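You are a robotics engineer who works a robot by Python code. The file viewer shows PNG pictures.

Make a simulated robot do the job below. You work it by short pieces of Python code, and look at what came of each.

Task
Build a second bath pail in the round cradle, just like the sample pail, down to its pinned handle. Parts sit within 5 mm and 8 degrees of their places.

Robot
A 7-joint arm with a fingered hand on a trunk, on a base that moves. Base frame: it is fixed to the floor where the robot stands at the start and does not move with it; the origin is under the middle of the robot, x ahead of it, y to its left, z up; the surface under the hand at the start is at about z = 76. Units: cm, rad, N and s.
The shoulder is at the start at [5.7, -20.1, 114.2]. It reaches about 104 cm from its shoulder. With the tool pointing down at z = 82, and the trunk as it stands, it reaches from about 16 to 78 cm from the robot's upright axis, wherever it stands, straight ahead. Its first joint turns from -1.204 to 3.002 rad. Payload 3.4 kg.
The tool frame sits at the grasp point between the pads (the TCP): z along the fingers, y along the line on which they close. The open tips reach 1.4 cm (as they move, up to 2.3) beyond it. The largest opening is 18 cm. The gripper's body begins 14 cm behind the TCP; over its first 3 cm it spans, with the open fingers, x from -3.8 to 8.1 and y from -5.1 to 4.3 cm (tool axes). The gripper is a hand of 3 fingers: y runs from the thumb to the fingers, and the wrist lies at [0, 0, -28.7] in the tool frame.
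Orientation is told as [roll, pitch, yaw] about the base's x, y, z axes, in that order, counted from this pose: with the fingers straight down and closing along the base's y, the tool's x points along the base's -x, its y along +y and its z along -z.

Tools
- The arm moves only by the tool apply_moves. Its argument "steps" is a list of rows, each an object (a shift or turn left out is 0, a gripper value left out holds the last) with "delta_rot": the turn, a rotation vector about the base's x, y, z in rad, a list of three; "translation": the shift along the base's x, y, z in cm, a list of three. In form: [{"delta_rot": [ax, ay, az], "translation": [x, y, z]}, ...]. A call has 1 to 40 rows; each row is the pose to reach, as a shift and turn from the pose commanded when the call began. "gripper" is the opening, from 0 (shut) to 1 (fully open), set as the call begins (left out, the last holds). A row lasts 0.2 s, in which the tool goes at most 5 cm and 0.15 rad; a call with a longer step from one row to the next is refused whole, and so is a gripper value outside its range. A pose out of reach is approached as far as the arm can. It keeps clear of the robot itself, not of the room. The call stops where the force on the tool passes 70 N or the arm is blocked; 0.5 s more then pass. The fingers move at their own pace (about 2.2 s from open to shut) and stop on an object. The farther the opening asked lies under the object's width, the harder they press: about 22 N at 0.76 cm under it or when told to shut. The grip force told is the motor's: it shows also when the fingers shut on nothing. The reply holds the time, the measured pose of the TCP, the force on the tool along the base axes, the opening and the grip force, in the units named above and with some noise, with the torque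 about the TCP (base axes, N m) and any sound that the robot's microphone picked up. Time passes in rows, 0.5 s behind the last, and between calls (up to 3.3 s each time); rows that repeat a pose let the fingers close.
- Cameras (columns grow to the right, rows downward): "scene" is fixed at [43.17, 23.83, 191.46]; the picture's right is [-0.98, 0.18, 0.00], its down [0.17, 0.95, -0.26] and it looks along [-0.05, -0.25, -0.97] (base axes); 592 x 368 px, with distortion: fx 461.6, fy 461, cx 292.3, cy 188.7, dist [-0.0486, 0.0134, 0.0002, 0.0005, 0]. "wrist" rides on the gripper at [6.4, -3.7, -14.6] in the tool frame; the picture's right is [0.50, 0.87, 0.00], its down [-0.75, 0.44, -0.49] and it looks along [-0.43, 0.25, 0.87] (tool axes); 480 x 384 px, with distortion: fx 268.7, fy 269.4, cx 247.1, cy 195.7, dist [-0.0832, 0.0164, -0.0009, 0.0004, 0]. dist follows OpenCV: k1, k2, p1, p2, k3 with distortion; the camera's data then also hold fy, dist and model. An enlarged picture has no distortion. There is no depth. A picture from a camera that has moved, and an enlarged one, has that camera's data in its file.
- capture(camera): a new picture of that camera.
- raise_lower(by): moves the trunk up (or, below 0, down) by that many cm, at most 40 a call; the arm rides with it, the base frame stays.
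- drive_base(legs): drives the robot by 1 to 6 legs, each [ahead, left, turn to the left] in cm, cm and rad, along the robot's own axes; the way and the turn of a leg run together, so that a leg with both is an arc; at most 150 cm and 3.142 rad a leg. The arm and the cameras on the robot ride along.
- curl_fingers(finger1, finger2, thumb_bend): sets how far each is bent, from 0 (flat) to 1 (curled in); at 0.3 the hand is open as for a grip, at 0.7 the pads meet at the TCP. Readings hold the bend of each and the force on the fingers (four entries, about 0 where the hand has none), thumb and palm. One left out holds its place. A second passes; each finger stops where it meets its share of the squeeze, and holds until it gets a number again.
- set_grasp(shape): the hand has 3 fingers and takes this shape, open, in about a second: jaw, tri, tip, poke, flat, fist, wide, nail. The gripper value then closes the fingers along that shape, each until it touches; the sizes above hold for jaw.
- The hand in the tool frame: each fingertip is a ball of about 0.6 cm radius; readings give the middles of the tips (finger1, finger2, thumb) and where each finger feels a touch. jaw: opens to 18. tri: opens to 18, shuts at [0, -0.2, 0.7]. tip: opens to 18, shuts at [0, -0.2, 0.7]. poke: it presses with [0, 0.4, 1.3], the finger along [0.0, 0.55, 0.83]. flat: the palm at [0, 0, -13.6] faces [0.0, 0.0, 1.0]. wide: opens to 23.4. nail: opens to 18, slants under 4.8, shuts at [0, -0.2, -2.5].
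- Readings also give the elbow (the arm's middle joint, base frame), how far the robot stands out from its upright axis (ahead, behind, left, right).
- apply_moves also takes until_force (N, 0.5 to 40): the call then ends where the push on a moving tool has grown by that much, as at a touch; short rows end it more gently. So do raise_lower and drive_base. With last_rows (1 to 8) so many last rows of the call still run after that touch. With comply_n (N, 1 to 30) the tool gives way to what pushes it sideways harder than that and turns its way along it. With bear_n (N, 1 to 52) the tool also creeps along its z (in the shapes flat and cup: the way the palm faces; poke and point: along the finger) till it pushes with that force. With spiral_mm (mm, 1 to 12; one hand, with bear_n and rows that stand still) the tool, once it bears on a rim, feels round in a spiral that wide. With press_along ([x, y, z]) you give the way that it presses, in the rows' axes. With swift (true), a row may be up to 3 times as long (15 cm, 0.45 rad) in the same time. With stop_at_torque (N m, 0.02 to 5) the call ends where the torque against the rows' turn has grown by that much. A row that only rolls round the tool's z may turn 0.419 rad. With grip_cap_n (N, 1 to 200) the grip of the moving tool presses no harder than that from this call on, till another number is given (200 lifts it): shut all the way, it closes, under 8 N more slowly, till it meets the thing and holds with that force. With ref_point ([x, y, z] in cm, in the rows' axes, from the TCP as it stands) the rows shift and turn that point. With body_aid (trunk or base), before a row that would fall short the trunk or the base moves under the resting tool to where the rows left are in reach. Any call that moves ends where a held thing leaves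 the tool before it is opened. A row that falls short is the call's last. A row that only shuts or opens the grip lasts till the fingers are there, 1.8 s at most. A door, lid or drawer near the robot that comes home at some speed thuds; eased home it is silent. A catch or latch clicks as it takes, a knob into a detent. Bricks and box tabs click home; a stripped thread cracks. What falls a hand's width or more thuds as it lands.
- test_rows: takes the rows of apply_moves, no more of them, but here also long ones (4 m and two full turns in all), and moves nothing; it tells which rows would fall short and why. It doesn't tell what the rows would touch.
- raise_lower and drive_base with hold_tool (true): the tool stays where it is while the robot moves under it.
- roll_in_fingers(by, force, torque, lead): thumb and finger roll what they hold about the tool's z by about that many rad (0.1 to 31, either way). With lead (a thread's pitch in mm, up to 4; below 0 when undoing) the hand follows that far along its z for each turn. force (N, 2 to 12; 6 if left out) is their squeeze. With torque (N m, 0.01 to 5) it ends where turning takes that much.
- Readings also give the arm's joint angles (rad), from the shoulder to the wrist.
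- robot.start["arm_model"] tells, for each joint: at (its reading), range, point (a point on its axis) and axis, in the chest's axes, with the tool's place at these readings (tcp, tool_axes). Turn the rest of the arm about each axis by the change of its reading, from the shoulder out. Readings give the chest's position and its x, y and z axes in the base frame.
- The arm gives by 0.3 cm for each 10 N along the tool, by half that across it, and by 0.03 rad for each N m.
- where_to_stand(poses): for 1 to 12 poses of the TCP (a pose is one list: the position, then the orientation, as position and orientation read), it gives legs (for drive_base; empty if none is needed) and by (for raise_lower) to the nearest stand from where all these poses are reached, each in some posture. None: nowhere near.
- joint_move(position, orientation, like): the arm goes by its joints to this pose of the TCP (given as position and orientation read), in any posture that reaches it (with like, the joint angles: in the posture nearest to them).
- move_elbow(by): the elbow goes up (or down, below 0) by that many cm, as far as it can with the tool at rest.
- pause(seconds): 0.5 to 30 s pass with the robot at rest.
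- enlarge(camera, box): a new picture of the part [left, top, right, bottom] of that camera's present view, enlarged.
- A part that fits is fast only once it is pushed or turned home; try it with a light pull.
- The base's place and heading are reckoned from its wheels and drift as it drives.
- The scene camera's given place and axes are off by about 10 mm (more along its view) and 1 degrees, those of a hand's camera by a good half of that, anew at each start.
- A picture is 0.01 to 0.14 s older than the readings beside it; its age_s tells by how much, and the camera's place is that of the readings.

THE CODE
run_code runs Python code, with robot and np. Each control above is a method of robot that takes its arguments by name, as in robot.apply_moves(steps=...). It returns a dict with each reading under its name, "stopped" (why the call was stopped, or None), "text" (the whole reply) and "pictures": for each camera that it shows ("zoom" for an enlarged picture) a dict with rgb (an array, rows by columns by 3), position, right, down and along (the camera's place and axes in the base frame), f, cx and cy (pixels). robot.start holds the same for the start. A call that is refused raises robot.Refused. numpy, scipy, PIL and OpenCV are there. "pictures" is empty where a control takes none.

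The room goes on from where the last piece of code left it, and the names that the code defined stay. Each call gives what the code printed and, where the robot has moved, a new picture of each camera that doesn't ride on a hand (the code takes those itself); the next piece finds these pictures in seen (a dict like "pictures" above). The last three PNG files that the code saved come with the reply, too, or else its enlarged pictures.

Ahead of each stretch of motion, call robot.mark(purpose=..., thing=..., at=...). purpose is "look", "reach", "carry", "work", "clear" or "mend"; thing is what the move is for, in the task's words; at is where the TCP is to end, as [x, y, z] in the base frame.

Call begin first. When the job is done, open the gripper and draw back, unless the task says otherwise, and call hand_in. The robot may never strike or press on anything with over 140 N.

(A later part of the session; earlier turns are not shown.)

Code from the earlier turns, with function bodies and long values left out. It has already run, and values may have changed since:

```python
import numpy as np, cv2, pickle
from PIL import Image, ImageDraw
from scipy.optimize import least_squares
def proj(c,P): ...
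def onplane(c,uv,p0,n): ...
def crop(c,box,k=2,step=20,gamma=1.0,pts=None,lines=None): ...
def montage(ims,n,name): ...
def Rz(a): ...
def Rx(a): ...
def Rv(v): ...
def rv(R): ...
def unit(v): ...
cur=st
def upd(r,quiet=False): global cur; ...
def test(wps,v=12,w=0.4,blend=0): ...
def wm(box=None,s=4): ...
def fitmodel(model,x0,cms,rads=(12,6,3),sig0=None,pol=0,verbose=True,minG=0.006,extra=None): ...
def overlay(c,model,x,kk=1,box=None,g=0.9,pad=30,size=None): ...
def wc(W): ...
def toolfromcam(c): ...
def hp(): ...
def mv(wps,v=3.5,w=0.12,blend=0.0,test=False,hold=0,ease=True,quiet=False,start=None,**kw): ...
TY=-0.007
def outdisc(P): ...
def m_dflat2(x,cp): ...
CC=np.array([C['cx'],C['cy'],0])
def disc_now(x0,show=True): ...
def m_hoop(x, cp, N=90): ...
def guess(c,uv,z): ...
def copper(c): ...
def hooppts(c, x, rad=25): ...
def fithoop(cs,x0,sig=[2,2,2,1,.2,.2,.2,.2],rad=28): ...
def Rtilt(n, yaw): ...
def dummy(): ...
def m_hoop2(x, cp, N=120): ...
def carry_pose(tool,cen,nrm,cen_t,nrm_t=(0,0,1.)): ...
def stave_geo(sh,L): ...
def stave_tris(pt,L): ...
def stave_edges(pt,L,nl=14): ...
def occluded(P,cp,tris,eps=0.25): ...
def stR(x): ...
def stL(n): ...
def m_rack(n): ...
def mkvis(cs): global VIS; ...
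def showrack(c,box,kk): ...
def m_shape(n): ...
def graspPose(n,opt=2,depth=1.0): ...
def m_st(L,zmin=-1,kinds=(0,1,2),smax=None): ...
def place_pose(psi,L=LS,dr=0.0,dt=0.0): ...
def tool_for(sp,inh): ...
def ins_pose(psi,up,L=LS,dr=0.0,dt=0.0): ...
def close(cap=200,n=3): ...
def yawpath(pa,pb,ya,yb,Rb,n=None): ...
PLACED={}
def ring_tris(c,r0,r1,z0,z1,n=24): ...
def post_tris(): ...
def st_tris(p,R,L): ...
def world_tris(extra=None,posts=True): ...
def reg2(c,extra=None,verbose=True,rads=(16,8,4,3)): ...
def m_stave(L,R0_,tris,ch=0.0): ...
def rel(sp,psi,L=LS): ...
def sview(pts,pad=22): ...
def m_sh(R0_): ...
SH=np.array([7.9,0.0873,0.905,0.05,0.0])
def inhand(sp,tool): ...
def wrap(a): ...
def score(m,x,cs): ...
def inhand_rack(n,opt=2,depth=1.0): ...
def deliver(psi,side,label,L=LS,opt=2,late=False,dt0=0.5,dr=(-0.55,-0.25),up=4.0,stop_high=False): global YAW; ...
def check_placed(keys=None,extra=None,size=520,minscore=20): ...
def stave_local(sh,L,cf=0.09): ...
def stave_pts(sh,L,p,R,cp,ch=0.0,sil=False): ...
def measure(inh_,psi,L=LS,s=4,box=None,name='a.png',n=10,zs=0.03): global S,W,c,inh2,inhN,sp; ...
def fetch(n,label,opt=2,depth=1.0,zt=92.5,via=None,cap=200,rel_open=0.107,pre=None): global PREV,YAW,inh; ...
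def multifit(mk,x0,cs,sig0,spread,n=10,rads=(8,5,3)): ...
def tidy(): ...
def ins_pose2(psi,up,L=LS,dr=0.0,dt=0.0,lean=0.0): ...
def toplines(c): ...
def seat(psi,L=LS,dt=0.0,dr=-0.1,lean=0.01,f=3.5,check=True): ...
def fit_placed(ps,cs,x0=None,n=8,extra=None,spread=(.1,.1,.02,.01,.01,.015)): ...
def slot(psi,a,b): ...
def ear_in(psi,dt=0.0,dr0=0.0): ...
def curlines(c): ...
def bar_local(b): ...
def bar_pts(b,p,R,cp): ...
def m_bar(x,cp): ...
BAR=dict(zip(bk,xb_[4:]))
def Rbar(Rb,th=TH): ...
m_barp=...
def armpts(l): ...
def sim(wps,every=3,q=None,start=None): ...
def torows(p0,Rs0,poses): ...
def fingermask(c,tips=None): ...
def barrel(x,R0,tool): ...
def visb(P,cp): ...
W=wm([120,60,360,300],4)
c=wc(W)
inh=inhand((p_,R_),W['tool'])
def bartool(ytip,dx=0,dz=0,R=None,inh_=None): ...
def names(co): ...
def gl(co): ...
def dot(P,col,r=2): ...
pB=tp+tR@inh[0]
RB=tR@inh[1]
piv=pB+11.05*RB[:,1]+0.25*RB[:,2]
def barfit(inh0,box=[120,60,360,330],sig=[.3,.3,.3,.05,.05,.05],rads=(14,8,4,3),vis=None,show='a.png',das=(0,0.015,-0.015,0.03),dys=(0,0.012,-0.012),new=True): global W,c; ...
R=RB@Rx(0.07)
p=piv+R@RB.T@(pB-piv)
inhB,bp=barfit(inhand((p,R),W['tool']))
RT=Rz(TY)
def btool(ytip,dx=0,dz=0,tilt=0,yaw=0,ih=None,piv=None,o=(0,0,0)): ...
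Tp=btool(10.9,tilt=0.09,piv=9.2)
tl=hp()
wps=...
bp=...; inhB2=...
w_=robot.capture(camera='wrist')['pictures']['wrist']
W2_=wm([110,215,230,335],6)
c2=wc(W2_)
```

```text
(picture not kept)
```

```python
def holepts(key,face,w=1.28,h=1.95,d=2.6,n=6,pose_=None):
    p,R,L=PLACED[key] if pose_ is None else pose_
    cs_=np.array([[-w/2,face,-d-h/2],[w/2,face,-d-h/2],[w/2,face,-d+h/2],[-w/2,face,-d+h/2]])
    return p+np.vstack([np.linspace(cs_[i],cs_[(i+1)%4],n,endpoint=False) for i in range(4)])@R.T
out=stave_local(SH,21.5); print([np.array(o).shape for o in out]); Pl=np.array(out[0]); print(Pl[Pl[:,2]>-0.3].round(2)[::2])
def show(c,box,k,sets,g=1.0):
    box=np.array(box); im=crop(c,box,k,20,g); d=ImageDraw.Draw(im)
    for P,col in sets:
        for u in proj(c,P): X,Y=(u-box[:2])*k; d.ellipse([X-1.5,Y-1.5,X+1.5,Y+1.5],fill=col)
    return im
sets=[]
for key in (90.0,270.0):
    p,R,L=PLACED[key]; sets+=[(p+Pl@R.T,'blue'),(holepts(key,0.45),'red'),(holepts(key,-0.45),'lime')]
P,T,V=bar_pts(BAR,bp[0],bp[1],c2['position']); sets.append((P[V],'magenta'))
montage([show(c2,[190,340,460,650],3,sets,1.3),show(c2,[80,590,300,830],3.8,sets,1.3)],2,'a.png'); dummy()
```

```text
[(110, 3), (110, 3), (110,), (110, 2, 3)]
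[[-1.68 -0.52 -0.01]
 [-0.56 -0.38 -0.  ]
 [ 0.56 -0.38 -0.  ]
 [ 1.68 -0.52 -0.01]
 [-1.21  0.29 -0.01]
 [-0.    0.36  0.  ]
 [ 1.21  0.29 -0.01]
 [-1.93 -0.36 -0.02]
 [ 1.93 -0.36 -0.02]
 [-1.66 -0.61 -0.1 ]
 [-0.56 -0.47 -0.09]
 [ 0.56 -0.47 -0.09]
 [ 1.66 -0.61 -0.1 ]
 [-1.22  0.38 -0.1 ]
 [ 0.    0.45 -0.09]
 [ 1.22  0.38 -0.1 ]
 [-2.01 -0.38 -0.11]
 [ 2.01 -0.38 -0.11]]
at 330 s; hardest press of base, trunk or arm so far: 38 N; pictures: a.png, z.png
```

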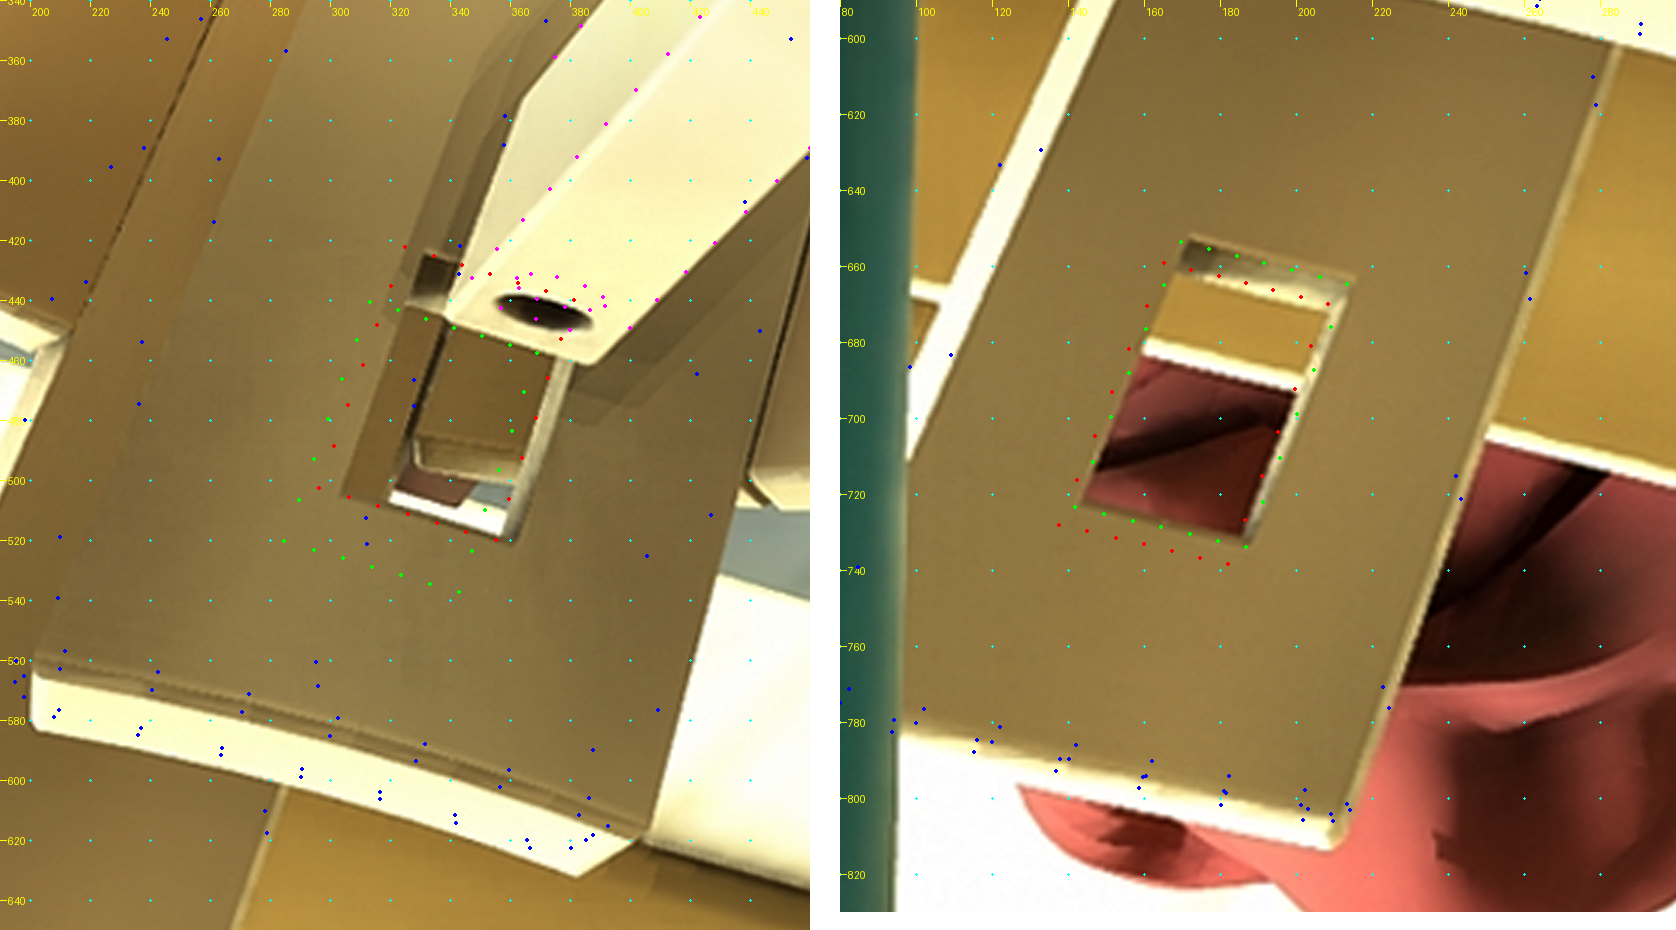

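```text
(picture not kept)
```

```python
def barfrompts(c,tool,ih,obs):
    tp,tR=tool; pB=tp+tR@ih[0]; RB=tR@ih[1]; piv=pB+11.05*RB[:,1]+0.25*RB[:,2]
    def ps_(y):
        R=RB@Rx(y[0])@Rz(y[1]); return piv+R@RB.T@(pB-piv),R
    def f(y):
        p,R=ps_(y); return np.concatenate([proj(c,(p+R@np.array(l))[None])[0]-u for l,u in obs])
    r_=least_squares(f,[0,0]); print('  d pitch,yaw',r_.x.round(4),'res',r_.fun.round(1)); return ps_(r_.x)
# in-hand base: grip point as measured on the table, orientation as fitted last
gpl=np.array([0,11.05,0.25]); pivT=inh[0]+inh[1]@gpl
ih=(pivT-inhB2[1]@gpl,inhB2[1])
yt=-12.5+BAR['tl']
bp2=barfrompts(c2,W2_['tool'],ih,[((0,-10.67,0.8),(371,444)),((-0.55,yt,0.8),(338,446)),((0.55,yt,0.8),(388,461))])
p,R=bp2; print('tip',p-12.5*R[:,1],'axis',R[:,1],'roll',R[2,0])
def onface(c,uvs,key,face):
    p,R,L=PLACED[key]; return np.array([onplane(c,u,p+R[:,1]*face,R[:,1]) for u in uvs])
H2=onface(c2,[(304,505),(362,521),(332,423)],90.0,0.43); print(H2, 'w',np.linalg.norm(H2[0]-H2[1]),'h',np.linalg.norm(H2[0]-H2[2]),'cen',(H2[1]+H2[2])/2)
H1=onface(c2,[(143,722),(187,733),(172,652),(216,663)],270.0,-0.47); print(H1,'w',np.linalg.norm(H1[0]-H1[1]),'h',np.linalg.norm(H1[0]-H1[2]),'cen',H1.mean(0))
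print(holepts(90.0,0.43).mean(0),holepts(270.0,-0.47).mean(0),c2['position'])
inhB3=inhand(bp2,W2_['tool'])
```

```text
d pitch,yaw [-0.011 -0.004] res [ 0.5  0.2 -1.3 -0.8  0.9  0.6]
tip [42.889 -1.602 95.658] axis [0.013 0.993 0.114] roll 0.0015195245298859489
[[42.393 -3.013 96.986]
 [43.65  -3.033 96.959]
 [42.369 -3.198 95.009]] w 1.2572849976453686 h 1.9863475260060335 cen [43.009 -3.116 95.984]
[[ 42.109 -21.494  97.042]
 [ 43.367 -21.507  97.05 ]
 [ 42.125 -21.31   95.084]
 [ 43.416 -21.322  95.075]] w 1.2581034471300314 h 1.966451750963034 cen [ 42.754 -21.408  96.063]
[42.863 -3.11  96.024] [ 42.731 -21.412  96.107] [ 38.81   32.617 110.89 ]
at 330 s; hardest press of base, trunk or arm so far: 38 N; pictures: none, as the robot has not moved
```

```python
def bgoal(Hc,ytip,tilt,slope,ih):
    """bar axis through Hc, tip at world y=ytip, tail up by tilt, dx/dy=slope"""
    R=Rz(-slope)@Rx(tilt); a=R[:,1]; tip=np.array(Hc)+a*(ytip-Hc[1])/a[1]
    return tool_for((tip+12.5*a,R),ih)
Hc=np.array([43.0,-3.55,96.08])
T=bgoal(Hc,-2.75,0.07,0.014,inhB3); print(T[0],W2_['tool'][0],'wrist',T[0]-28.7*T[1][:,2])
robot.mark(purpose='work',thing='handle bar through the ears',at=[float(v) for v in bgoal(Hc,-25.2,0,0.014,inhB3)[0]])
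r=mv([T],v=0.6,start=W2_['tool']); print(r['stands out'])
def tipview(ih,pad=40,s=6,k=3,extra=[]):
    global W,c
    tp,tR=hp(); p=tp+tR@ih[0]; R=tR@ih[1]
    w_=robot.capture(camera='wrist')['pictures']['wrist']
    u=proj(w_,np.array([p-12.5*R[:,1],PLACED[90.0][0],PLACED[270.0][0],holepts(90.0,0).mean(0)]))
    b=np.clip(np.r_[u.min(0)-pad,u.max(0)+pad],0,[480,384,480,384]).astype(int)
    W=wm([int(v) for v in b],s); W['tool']=toolfromcam(W); c=wc(W); tp,tR=W['tool']; p=tp+tR@ih[0]; R=tR@ih[1]
    yt=-12.5+BAR['tl']
    Pb=np.array([(0,-10.67,0.8),(-0.55,yt,0.8),(0.55,yt,0.8),(-0.55,yt,-0.8),(-0.32,-12.5,0.39),(0.32,-12.5,0.39)])@R.T+p
    sets=[(Pb,'magenta'),(H2,'red'),(H1,'lime')]+extra
    u2=proj(c,H2.mean(0)[None])[0]; u1=proj(c,H1.mean(0)[None])[0]; ub=proj(c,Pb[:1])[0]
    ims=[]
    for uu in ([u2,ub],[u1,ub] if np.linalg.norm(u1-ub)<np.linalg.norm(u2-ub) else [u1]):
        uu=np.array(uu); bx=np.r_[uu.min(0)-100,uu.max(0)+100].astype(int); ims.append(show(c,bx,800/max(bx[2]-bx[0],bx[3]-bx[1]),sets,1.3))
    montage(ims,2,'a.png'); dummy(); print('pred bar',proj(c,Pb).round(0).tolist(),'\nH2',proj(c,H2).round(0).tolist(),'\nH1',proj(c,H1).round(0).tolist())
tipview(inhB3); print(W['tool'][0]-T[0],rv(W['tool'][1]@T[1].T))
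```

```text
[43.988 21.036 98.704] [43.841 22.048 99.271] wrist [ 41.51   31.41  125.348]
t=331.1 p [44.02, 20.8, 98.72] o [0.085, -0.371, -1.576] F [0.5, -0.2, 0.1] M [0.03, 0.01, 0.02] w 1.02 ff [0.0, 0.0, 0.1, 0.0, 14.5, 0.1]  
    touch [None, None, [-0.05, -1.32, 0.56]]
    hardest press of base, trunk or arm so far 38 N
    stops so far 1
[52.9, 25.6, 36.8, 27.7]
pred bar [[557.0, 372.0], [523.0, 373.0], [575.0, 390.0], [550.0, 300.0], [529.0, 371.0], [558.0, 380.0]] 
H2 [[515.0, 386.0], [573.0, 403.0], [544.0, 304.0]] 
H1 [[359.0, 588.0], [402.0, 600.0], [388.0, 519.0], [431.0, 531.0]]
[-0.121 -0.116  0.062] [-0.002  0.003 -0.001]
at 331 s; hardest press of base, trunk or arm so far: 38 N; pictures: scene, a.png, z.png
```

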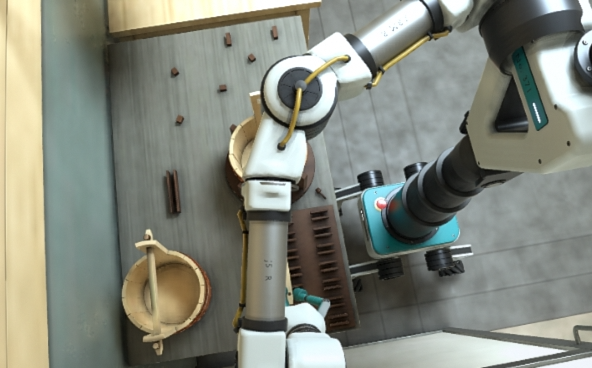

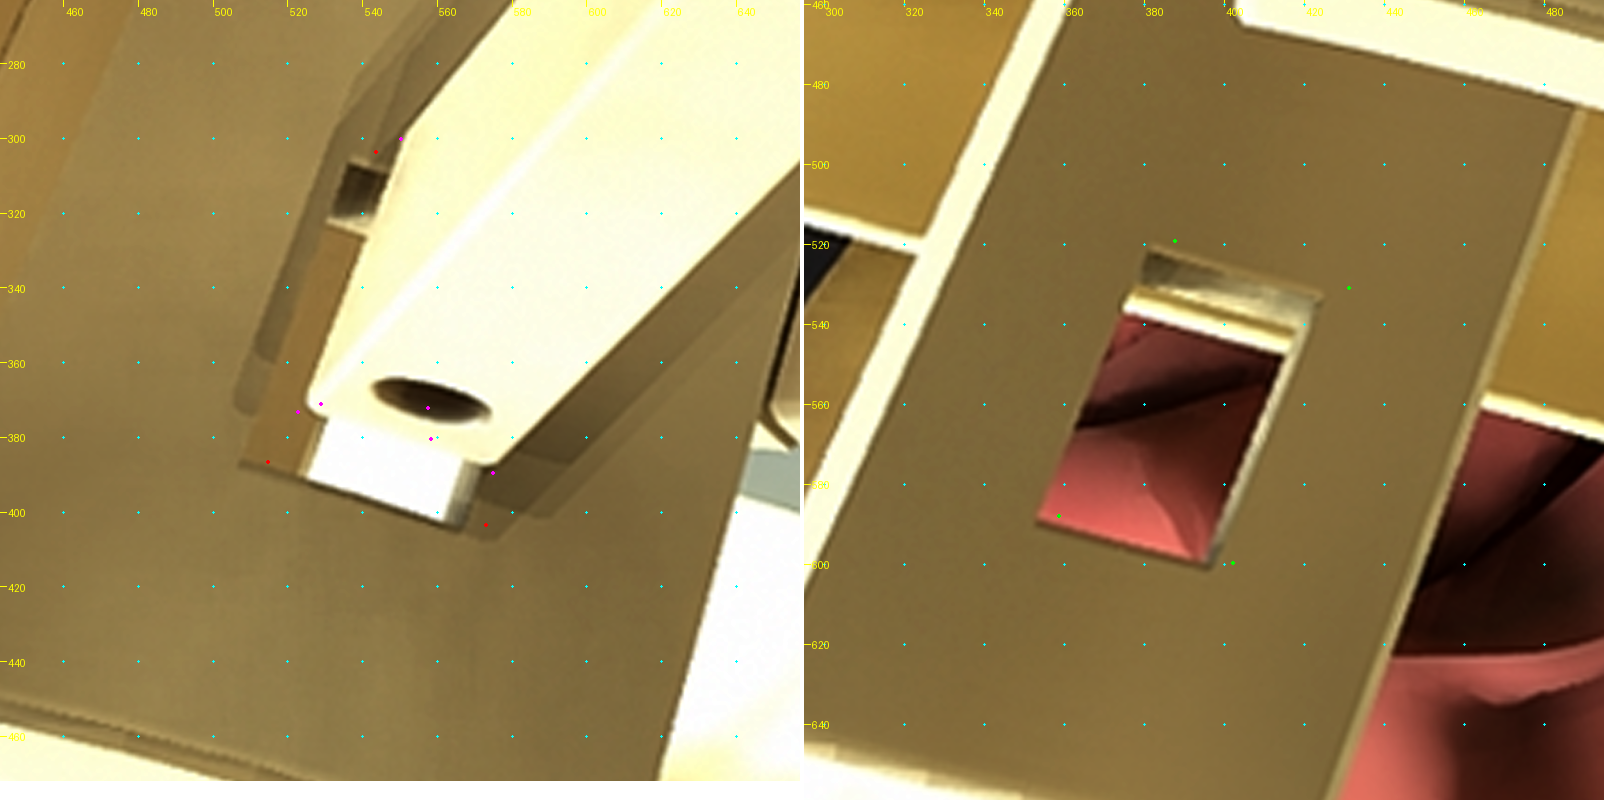

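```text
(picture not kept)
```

```python
bp2=barfrompts(c,W['tool'],inhB3,[((0,-10.67,0.8),(558.5,370)),((-0.55,yt,0.8),(524.5,372)),((0.55,yt,0.8),(576,388))])
p,R=bp2; tip=p-12.5*R[:,1]; print('tip',tip,'axis',R[:,1],'roll',R[2,0]); inhB4=inhand(bp2,W['tool'])
H2=onface(c,[(506.5,387),(566,404.5),(537,305)],90.0,0.43); h2=(H2[1]+H2[2])/2; print('w',np.linalg.norm(H2[0]-H2[1]),'h',np.linalg.norm(H2[0]-H2[2]),'cen',h2)
H1=onface(c,[(352.5,589),(397,601.5),(381,520),(425,532.5)],270.0,-0.47); h1=H1.mean(0); print('w',np.linalg.norm(H1[0]-H1[1]),'h',np.linalg.norm(H1[0]-H1[2]),'cen',h1)
a=R[:,1]; print('axis at hole',tip+a*(h2[1]-tip[1])/a[1]-h2)
```

```text
d pitch,yaw [0.002 0.001] res [ 0.3  0.6 -0.5 -0.5  0.2 -0.1]
tip [42.877 -2.867 96.201] axis [0.014 0.997 0.07 ] roll -0.0029236238476361854
w 1.2776099990706213 h 1.9706358310083112 cen [42.881 -3.107 96.058]
w 1.2882366913049834 h 1.9648474443711028 cen [ 42.606 -21.414  96.139]
axis at hole [-0.008  0.     0.126]
at 331 s; hardest press of base, trunk or arm so far: 38 N; pictures: none, as the robot has not moved
```

```python
sl=(h2[0]-h1[0])/(h2[1]-h1[1]); Hc=h2+np.array([-0.006,-0.43,0.04+0.05]); print(sl,Hc)
ys=[-3.2,-3.7,-4.3,-5.0,-5.8,-6.8,-8,-9.3,-10.6,-11.9,-13.2,-14.5,-15.8,-17,-18.1,-19,-19.7,-20.2,-20.4]
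tls=[0.06,0.048,0.034,0.02,0.008,0.0]+[-0.002]*13
ps=[bgoal(Hc,y_,t_,sl,inhB4) for y_,t_ in zip(ys,tls)]
print([round((P[0]-28.7*P[1][:,2])[1],1) for P in ps])
rows=torows(*W['tool'],ps); print(robot.test_rows(steps=rows)['text'].split('\n')[0])
r=upd(robot.apply_moves(steps=rows)); print(r['stands out'])
tipview(inhB4,pad=45); print(W['tool'][0]-ps[-1][0],rv(W['tool'][1]@ps[-1][1].T))
Image.fromarray(W['rgb']).save('b.png')
```

```text
0.015014375375272282 [42.875 -3.537 96.148]
[np.float64(31.3), np.float64(31.1), np.float64(30.9), np.float64(30.6), np.float64(30.2), np.float64(29.4), np.float64(28.2), np.float64(26.9), np.float64(25.6), np.float64(24.3), np.float64(23.0), np.float64(21.7), np.float64(20.4), np.float64(19.2), np.float64(18.1), np.float64(17.2), np.float64(16.5), np.float64(16.0), np.float64(15.8)]
every row is in reach
t=335.3 p [43.72, 3.41, 97.06] o [0.088, -0.443, -1.574] F [-0.2, 0.2, -0.8] M [0.03, 0.02, 0.01] w 1.02 ff [0.0, 0.0, 0.1, 0.0, 14.4, 0.0]  
    touch [None, None, [0.03, -1.3, 0.57]]
    hardest press of base, trunk or arm so far 38 N
    stops so far 1
[52.5, 25.6, 23.9, 27.0]
pred bar [[451.0, 743.0], [416.0, 744.0], [468.0, 760.0], [444.0, 671.0], [422.0, 741.0], [452.0, 751.0]] 
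H2 [[681.0, 417.0], [771.0, 452.0], [716.0, 302.0]] 
H1 [[381.0, 765.0], [439.0, 784.0], [416.0, 677.0], [473.0, 696.0]]
[ 0.091 -0.113  0.072] [-0.001  0.002  0.004]
at 335 s; hardest press of base, trunk or arm so far: 38 N; pictures: scene, a.png, z.png, b.png
```

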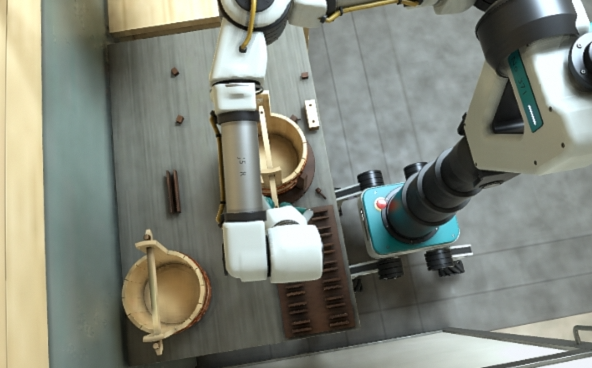

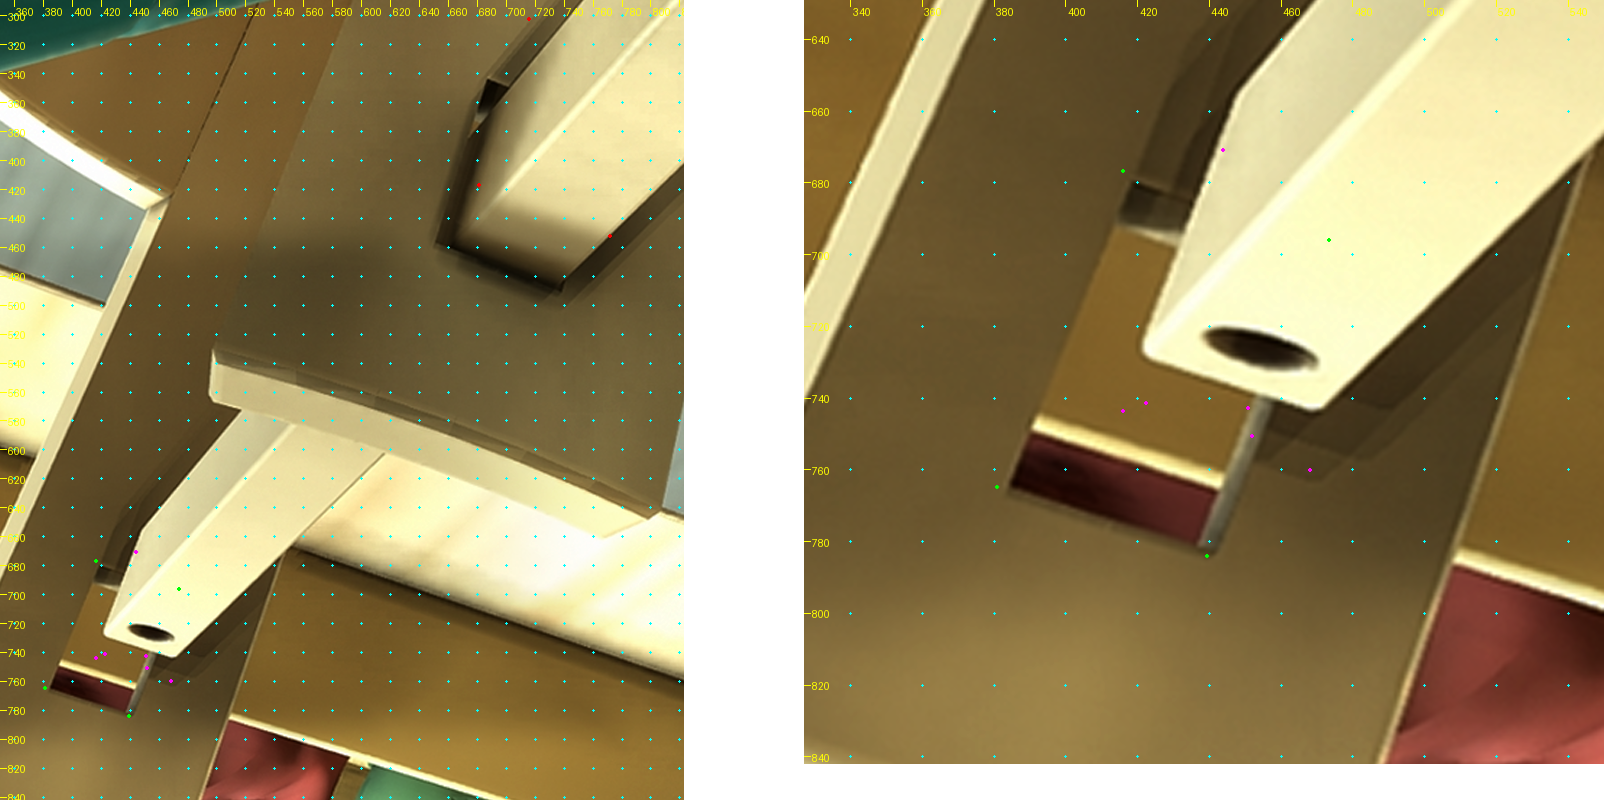

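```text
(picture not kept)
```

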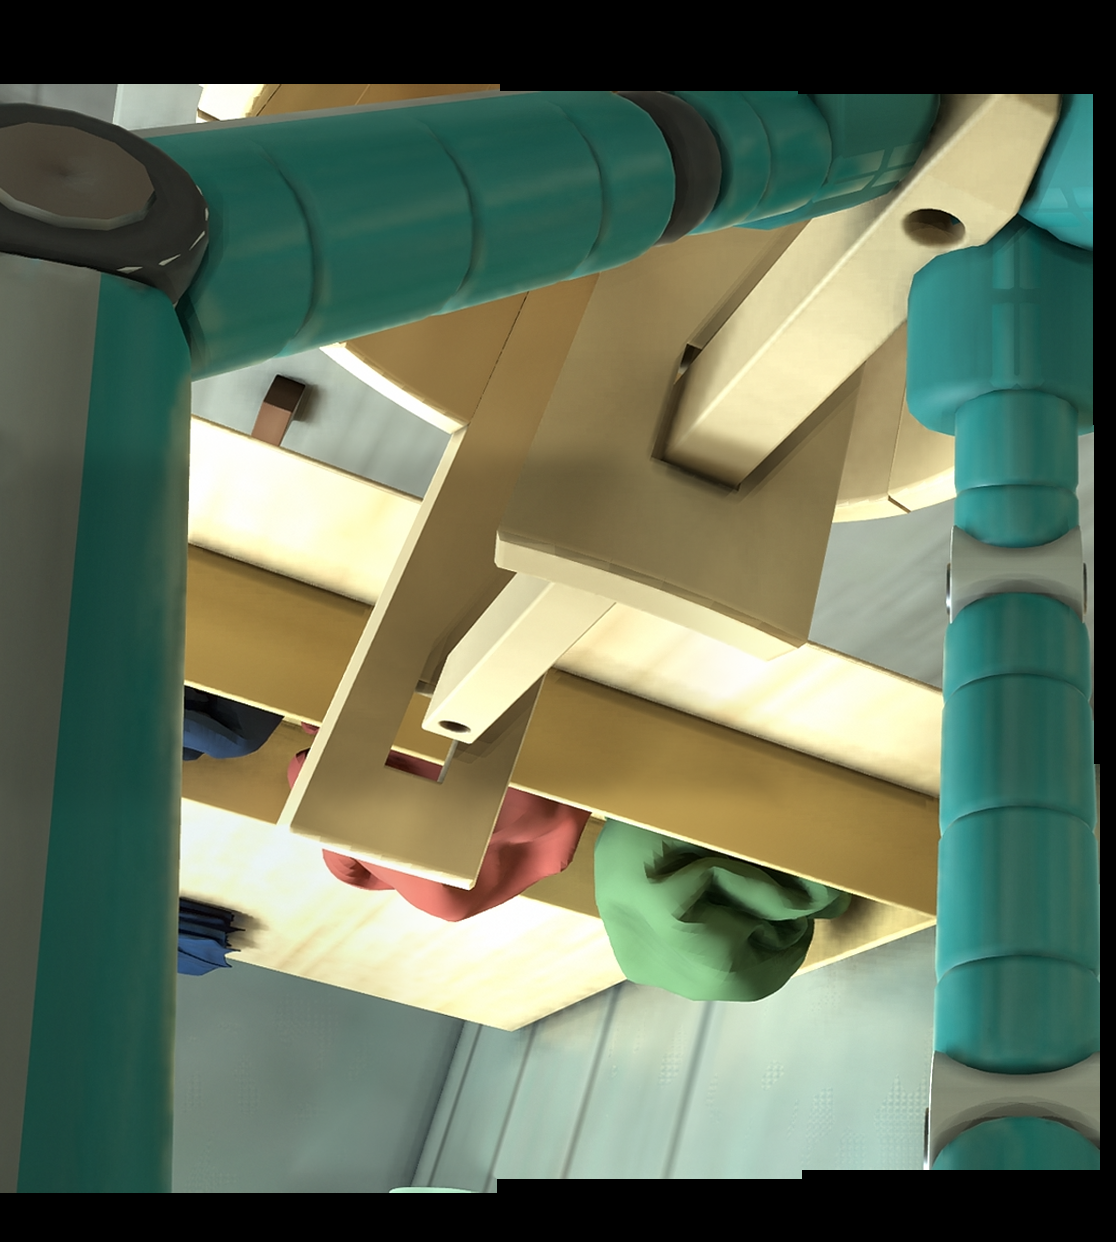

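```python
bp2=barfrompts(c,W['tool'],inhB4,[((0,-10.67,0.8),(454,726)),((-0.55,yt,0.8),(420.5,728)),((0.55,yt,0.8),(471,744))])
p,R=bp2; tip=p-12.5*R[:,1]; a=R[:,1]; print('tip',tip,'axis',R[:,1],'roll',R[2,0]); inhB5=inhand(bp2,W['tool'])
H1=onface(c,[(384,764.5),(441,783),(418,678.5)],270.0,-0.47); h1=(H1[1]+H1[2])/2; print('w',np.linalg.norm(H1[0]-H1[1]),'h',np.linalg.norm(H1[0]-H1[2]),'cen',h1)
print('axis at hole1',tip+a*(h1[1]-tip[1])/a[1]-h1)
for y_ in (-3.1,-3.8,-4.1,-4.4):
    Hh=np.array([onplane(c,u,np.array([43,y_,96]),unit(np.array([0.014,1,-0.04]))) for u in [(651,458),(738,491),(687,343)]]); hh=(Hh[1]+Hh[2])/2
    print(y_,'w',np.linalg.norm(Hh[0]-Hh[1]).round(2),'h',np.linalg.norm(Hh[0]-Hh[2]).round(2),hh,'axis',tip+a*(hh[1]-tip[1])/a[1]-hh)
S=sview([[33,-24,89],[52,-2,89],[43,-23,99],[43,2,99]],10); S=reg2(S) or S
Pl=np.array(stave_local(SH,21.5)[0]); sets=[]
for key in PLACED:
    p_,R_,L=PLACED[key]; Pl=np.array(stave_local(SH,L)[0]); sets.append((p_+Pl[Pl[:,2]>-0.05]@R_.T,'blue'))
show(S,[0,0,S['rgb'].shape[1],S['rgb'].shape[0]],2.5,sets).save('a.png'); dummy()
```

```text
d pitch,yaw [ 0.015 -0.002] res [ 0.2  0.8 -0.7 -0.6  0.5 -0.2]
tip [ 42.762 -20.512  95.94 ] axis [0.013 1.    0.011] roll -0.002265572432297242
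w 1.2561708710067112 h 1.9182100507714863 cen [ 42.643 -21.414  96.141]
axis at hole1 [ 0.108  0.    -0.211]
-3.1 w 1.2 h 1.82 [42.629 -3.062 96.829] axis [ 0.358  0.    -0.689]
-3.8 w 1.24 h 1.89 [42.782 -3.78  96.414] axis [ 0.196  0.    -0.282]
-4.1 w 1.26 h 1.92 [42.848 -4.088 96.236] axis [ 0.126  0.    -0.108]
-4.4 w 1.28 h 1.95 [42.913 -4.396 96.058] axis [0.057 0.    0.066]
reg n 114 med 0.44 shift [-0.007  0.028 -0.002] [-0. -0.  0.]
at 335 s; hardest press of base, trunk or arm so far: 38 N; pictures: a.png, z.png
```

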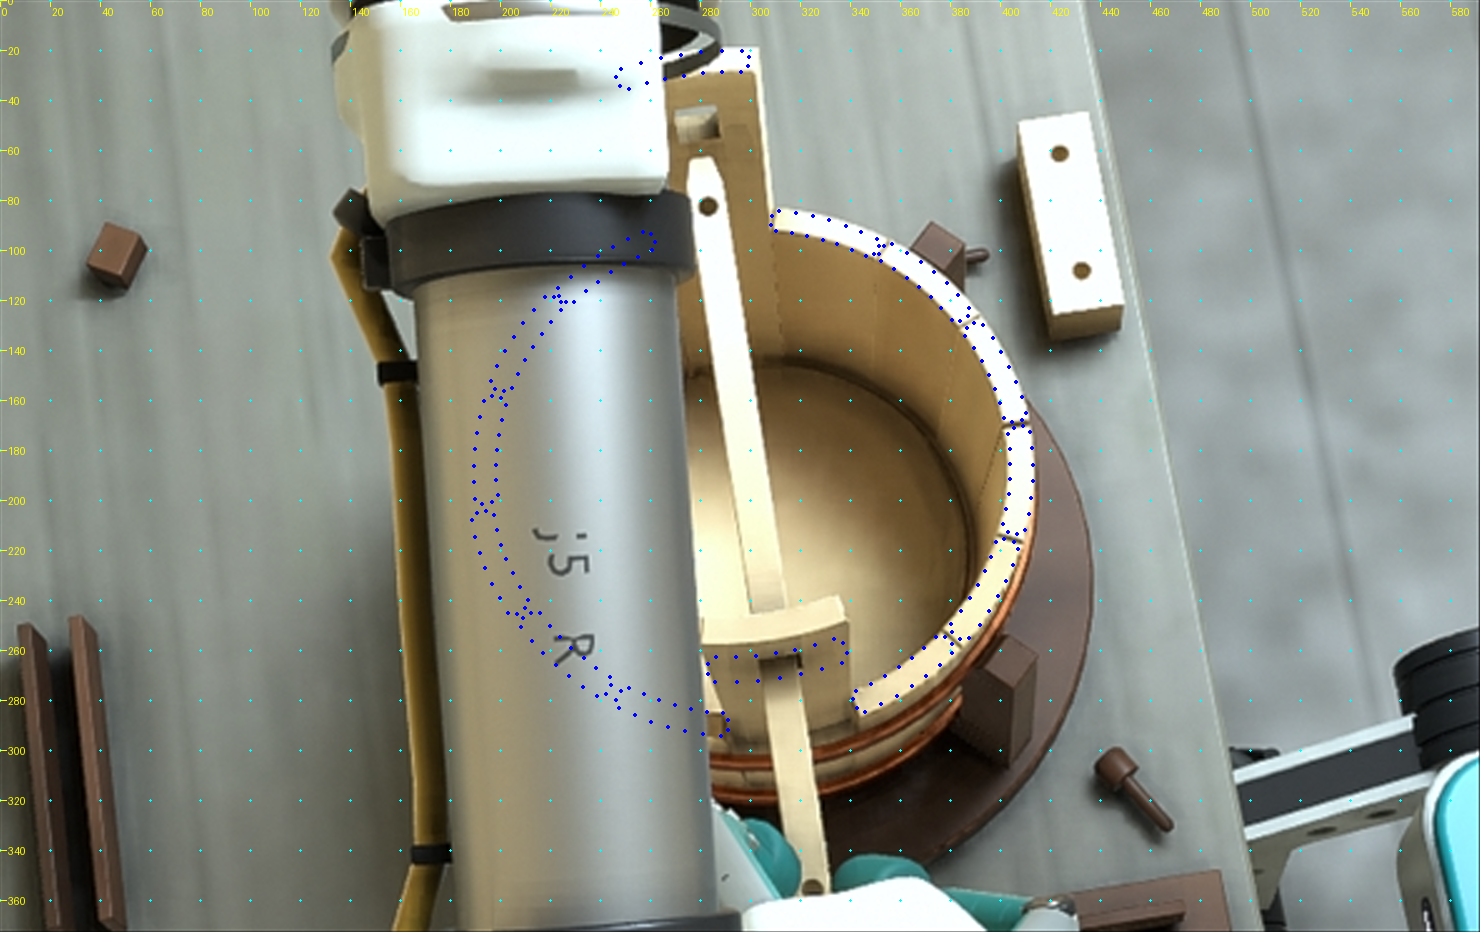

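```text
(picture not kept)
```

```python
tl=W['tool']; p,R=bp2; a=R[:,1]
robot.mark(purpose='mend',thing='left ear stave, tipped inward by the handle bar',at=[float(v) for v in tl[0]+1.4*a])
ps=[(tl[0]+k*a,tl[1]) for k in (0.3,0.7,1.1,1.35,1.45)]
h2n=np.array([42.895,-3.55,96.13]); h1n=h1+np.array([0,-0.45,0.0])
sl=(h2n[0]-h1n[0])/(h2n[1]-h1n[1])
Tn=bgoal(h2n,tip[1]+1.45,-0.004,sl,inhB5); print(sl,Tn[0]-ps[-1][0],rv(Tn[1]@tl[1].T))
ps+=[ps[-1],Tn]
r=upd(robot.apply_moves(steps=torows(*tl,ps)))
H2=holepts(90.0,0.43)[::6]
tipview(inhB5,pad=45); print(W['tool'][0]-ps[-1][0],rv(W['tool'][1]@ps[-1][1].T))
def sceneview(name='b.png',k=2.5):
    global S
    S=sview([[33,-24,89],[52,-2,89],[43,-25,99],[43,2,99]],10); S=reg2(S) or S; sets=[]
    for key in PLACED:
        p_,R_,L=PLACED[key]; Pl=np.array(stave_local(SH,L)[0]); sets.append((p_+Pl[Pl[:,2]>-0.05]@R_.T,'blue'))
    show(S,[130,0,480,S['rgb'].shape[0]],k,sets).save(name); dummy()
sceneview()
```

```text
0.013765607586969349 [-0.08   0.014 -0.132] [-0.015 -0.002 -0.001]
t=337.1 p [43.79, 4.84, 96.84] o [0.092, -0.453, -1.576] F [-0.5, 0.0, -0.2] M [0.01, -0.01, -0.03] w 1.02 ff [0.0, 0.0, 0.0, 0.0, 14.4, 0.1]  
    touch [None, None, [-0.04, -1.26, 0.55]]
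    hardest press of base, trunk or arm so far 38 N
    stops so far 1
pred bar [[460.0, 661.0], [426.0, 661.0], [478.0, 678.0], [453.0, 589.0], [432.0, 659.0], [461.0, 668.0]] 
H2 [[698.0, 298.0], [779.0, 332.0], [751.0, 444.0], [665.0, 411.0]] 
H1 [[389.0, 721.0], [444.0, 739.0], [422.0, 637.0]]
[-0.183 -0.012 -0.152] [ 0.008 -0.002 -0.001]
reg n 118 med 0.56 shift [-0.006  0.037  0.01 ] [-0.  0.  0.]
at 337 s; hardest press of base, trunk or arm so far: 38 N; pictures: scene, a.png, b.png, z.png
```

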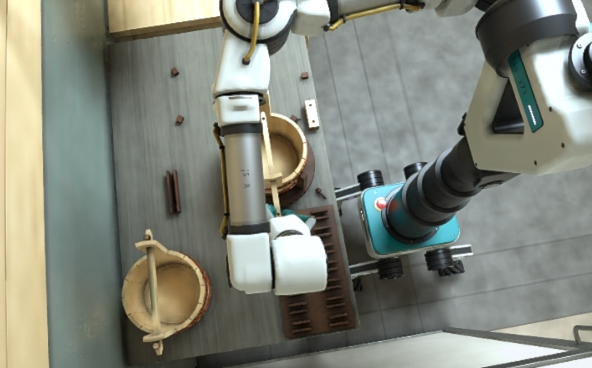

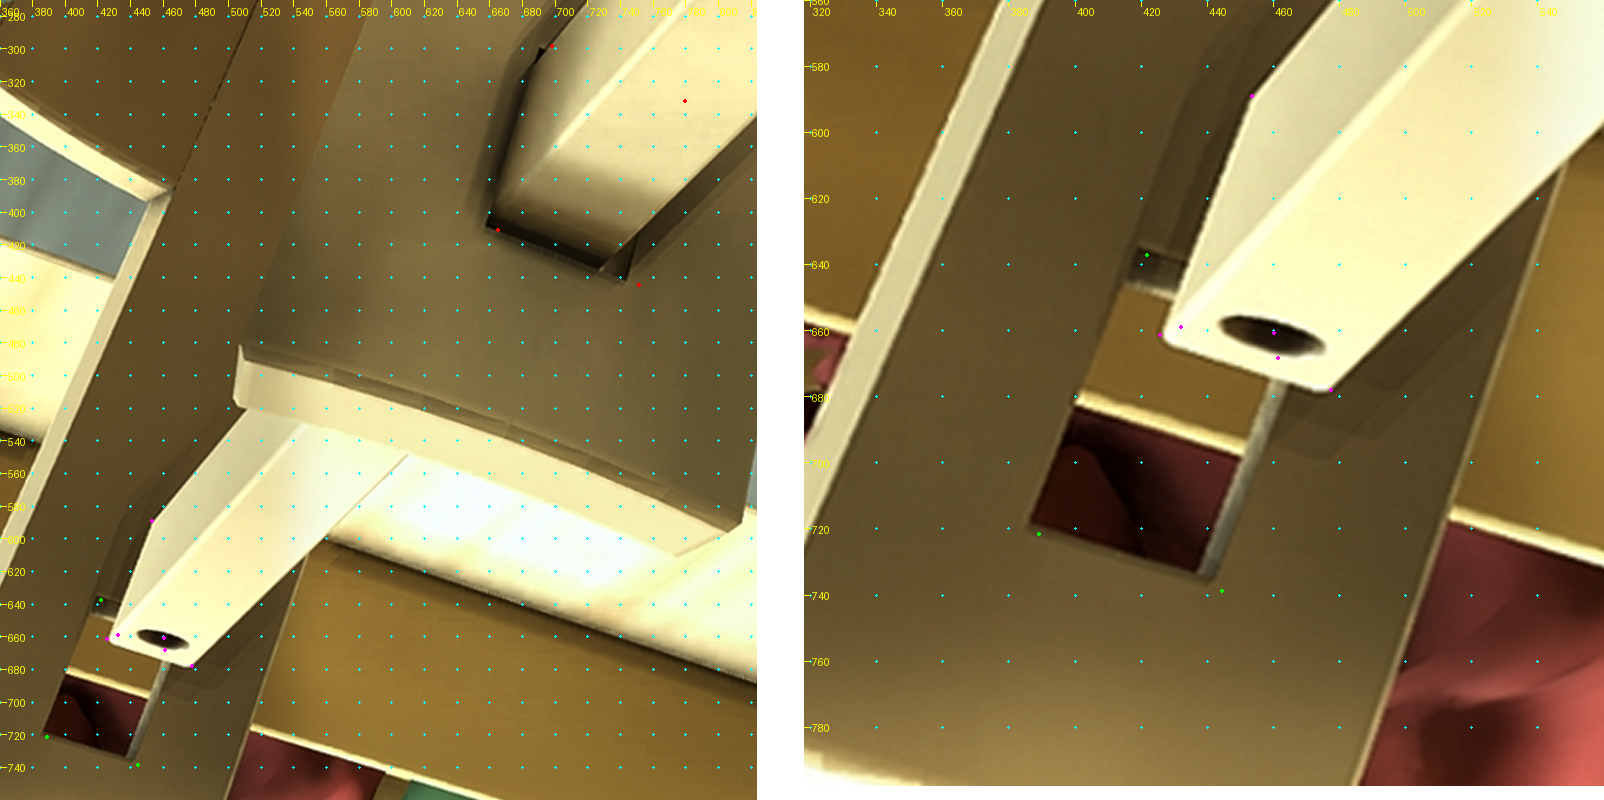

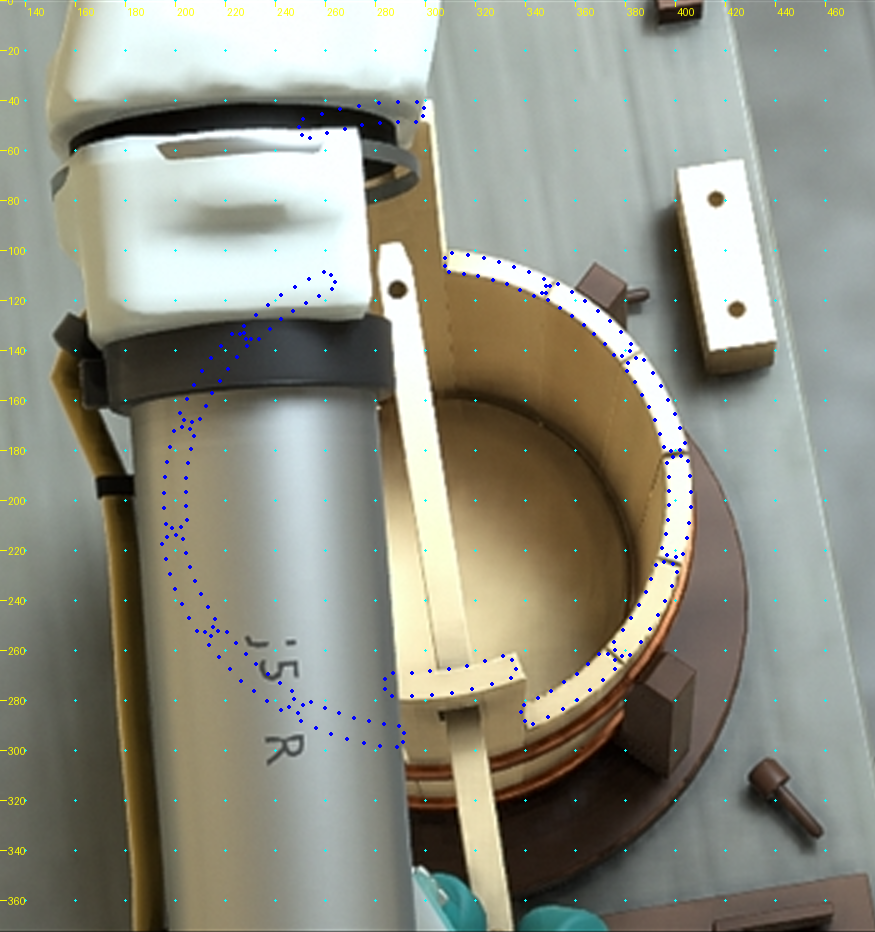

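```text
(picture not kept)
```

```python
bp2=barfrompts(c,W['tool'],inhB5,[((0,-10.67,0.8),(460,661.5)),((-0.55,yt,0.8),(426,662)),((0.55,yt,0.8),(477.5,679))])
p,R=bp2; tip=p-12.5*R[:,1]; a=R[:,1]; print('tip',tip,'axis',R[:,1],'roll',R[2,0]); inhB6=inhand(bp2,W['tool'])
H1=onface(c,[(385.5,719),(441.5,736),(419.5,634)],270.0,-0.47); h1=(H1[1]+H1[2])/2; print('w',np.linalg.norm(H1[0]-H1[1]),'h',np.linalg.norm(H1[0]-H1[2]),'cen',h1)
print('axis at hole1',tip+a*(h1[1]-tip[1])/a[1]-h1)
H2=onface(c,[(657.5,409),(743.5,442),(691,298)],90.0,0.43); h2=(H2[1]+H2[2])/2; print('w',np.linalg.norm(H2[0]-H2[1]),'h',np.linalg.norm(H2[0]-H2[2]),'cen',h2)
print('axis at hole2',tip+a*(h2[1]-tip[1])/a[1]-h2)
def baredges(p,R,y0,y1,n=12): return np.vstack([p+np.c_[np.full(n,sx*0.55),np.linspace(y0,y1,n),np.full(n,sz_*0.8)]@R.T for sx,sz_ in((-1,-1),(-1,1),(1,1))])
yl=(h2-p)@a
show(c,[630,260,810,470],5,[(H2,'red'),(baredges(p,R,yl,yl+2.2),'cyan')],0.75).save('a.png'); dummy()
```

```text
d pitch,yaw [-0.001  0.   ] res [ 0.2  0.1 -0.3  0.2  0.  -0.3]
tip [ 42.486 -19.067  95.875] axis [0.014 1.    0.003] roll 0.0014658140254050452
w 1.2653603593035738 h 1.9438583168864219 cen [ 42.566 -21.409  96.095]
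axis at hole1 [-0.113  0.    -0.227]
w 1.2715120423431419 h 1.9209848559787714 cen [42.753 -3.106 96.05 ]
axis at hole2 [-0.038  0.    -0.13 ]
at 337 s; hardest press of base, trunk or arm so far: 38 N; pictures: a.png, z.png
```

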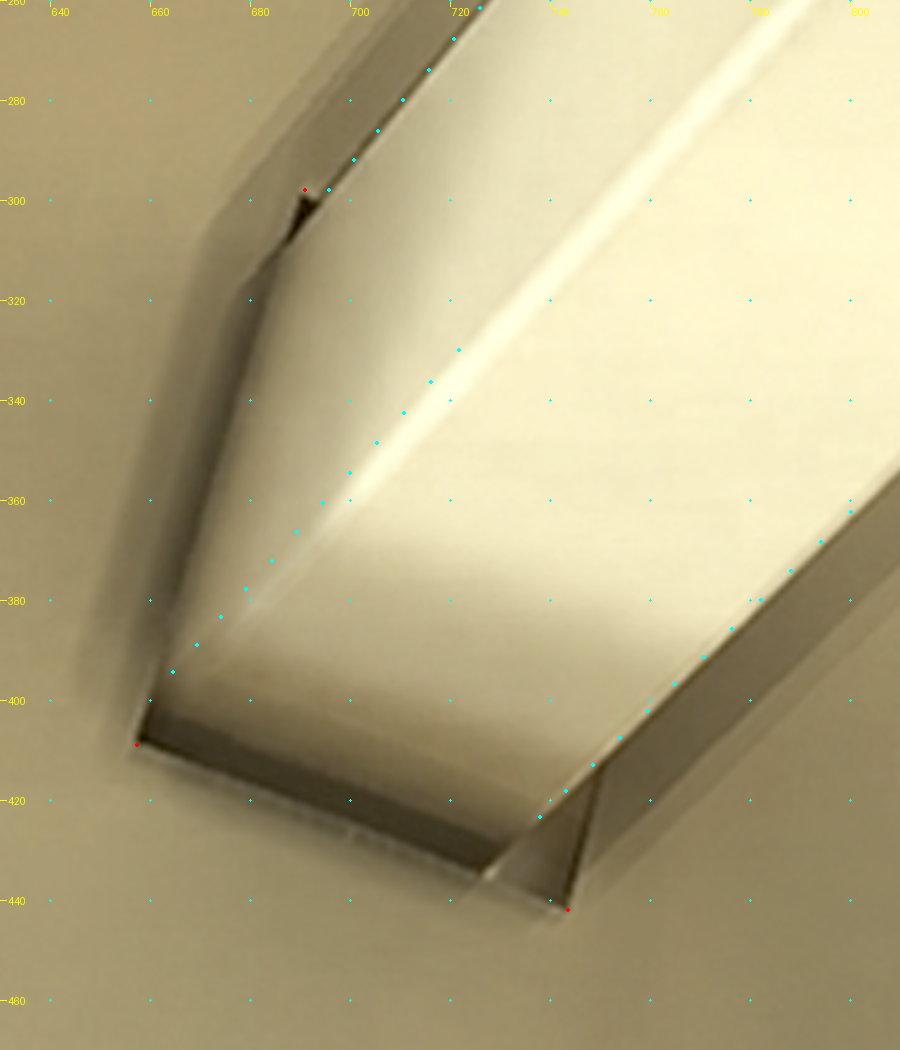

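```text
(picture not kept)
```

```python
tl=W['tool']
ax2=tip+a*(-3.55-tip[1])/a[1]; ax1=tip+a*(h1[1]-tip[1])/a[1]
n2=ax2+np.array([0.02,0,0.14]); n1=ax1+np.array([0.08,0,0.27])
sl=(n2[0]-n1[0])/(n2[1]-n1[1]); ti=(n2[2]-n1[2])/(n2[1]-n1[1]); print(sl,ti)
ps=[bgoal(n2,y_,ti,sl,inhB6) for y_ in (tip[1],tip[1]-0.1,-19.6,-20.2,-20.7,-20.9)]
robot.mark(purpose='work',thing='handle bar through the ears',at=[float(v) for v in bgoal(n2,-25.2,ti,sl,inhB6)[0]])
r=upd(robot.apply_moves(steps=torows(*tl,ps)))
tipview(inhB6,pad=45); print(W['tool'][0]-ps[-1][0],rv(W['tool'][1]@ps[-1][1].T))
def holes2(ih,k=4):
    tp,tR=W['tool']; p=tp+tR@ih[0]; R=tR@ih[1]; yl=(H2.mean(0)-p)@R[:,1]
    Pb=np.array([(0,-10.67,0.8),(-0.55,yt,0.8),(0.55,yt,0.8),(-0.55,yt,-0.8)])@R.T+p
    u2=proj(c,H2[1:].mean(0)[None])[0]; u1=proj(c,H1[1:].mean(0)[None])[0]
    montage([show(c,np.r_[u2-[90,110],u2+[90,110]].astype(int),k,[(H2,'red'),(baredges(p,R,yl,yl+2.2),'cyan')],0.75),show(c,np.r_[u1-[70,88],u1+[74,88]].astype(int),k*1.25,[(H1,'lime'),(Pb,'magenta')],0.9)],2,'a.png'); dummy()
holes2(inhB6); sceneview()
```

```text
0.010968168455129776 -0.004429355085617566
t=338.9 p [43.7, 3.12, 97.05] o [0.088, -0.465, -1.573] F [0.2, -1.0, 0.0] M [0.04, 0.01, -0.01] w 1.02 ff [0.0, 0.0, 0.1, 0.0, 14.5, 0.0]  
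    touch [None, None, [-0.01, -1.29, 0.62]]
    hardest press of base, trunk or arm so far 38 N
    stops so far 1
pred bar [[442.0, 734.0], [408.0, 734.0], [460.0, 751.0], [435.0, 662.0], [414.0, 732.0], [443.0, 741.0]] 
H2 [[676.0, 409.0], [766.0, 446.0], [711.0, 295.0]] 
H1 [[383.0, 749.0], [440.0, 767.0], [418.0, 662.0]]
[0.172 0.109 0.109] [-0.004  0.002 -0.002]
reg n 113 med 0.44 shift [-0.005  0.044  0.007] [-0.  0.  0.]
at 339 s; hardest press of base, trunk or arm so far: 38 N; pictures: scene, a.png, b.png, z.png
```

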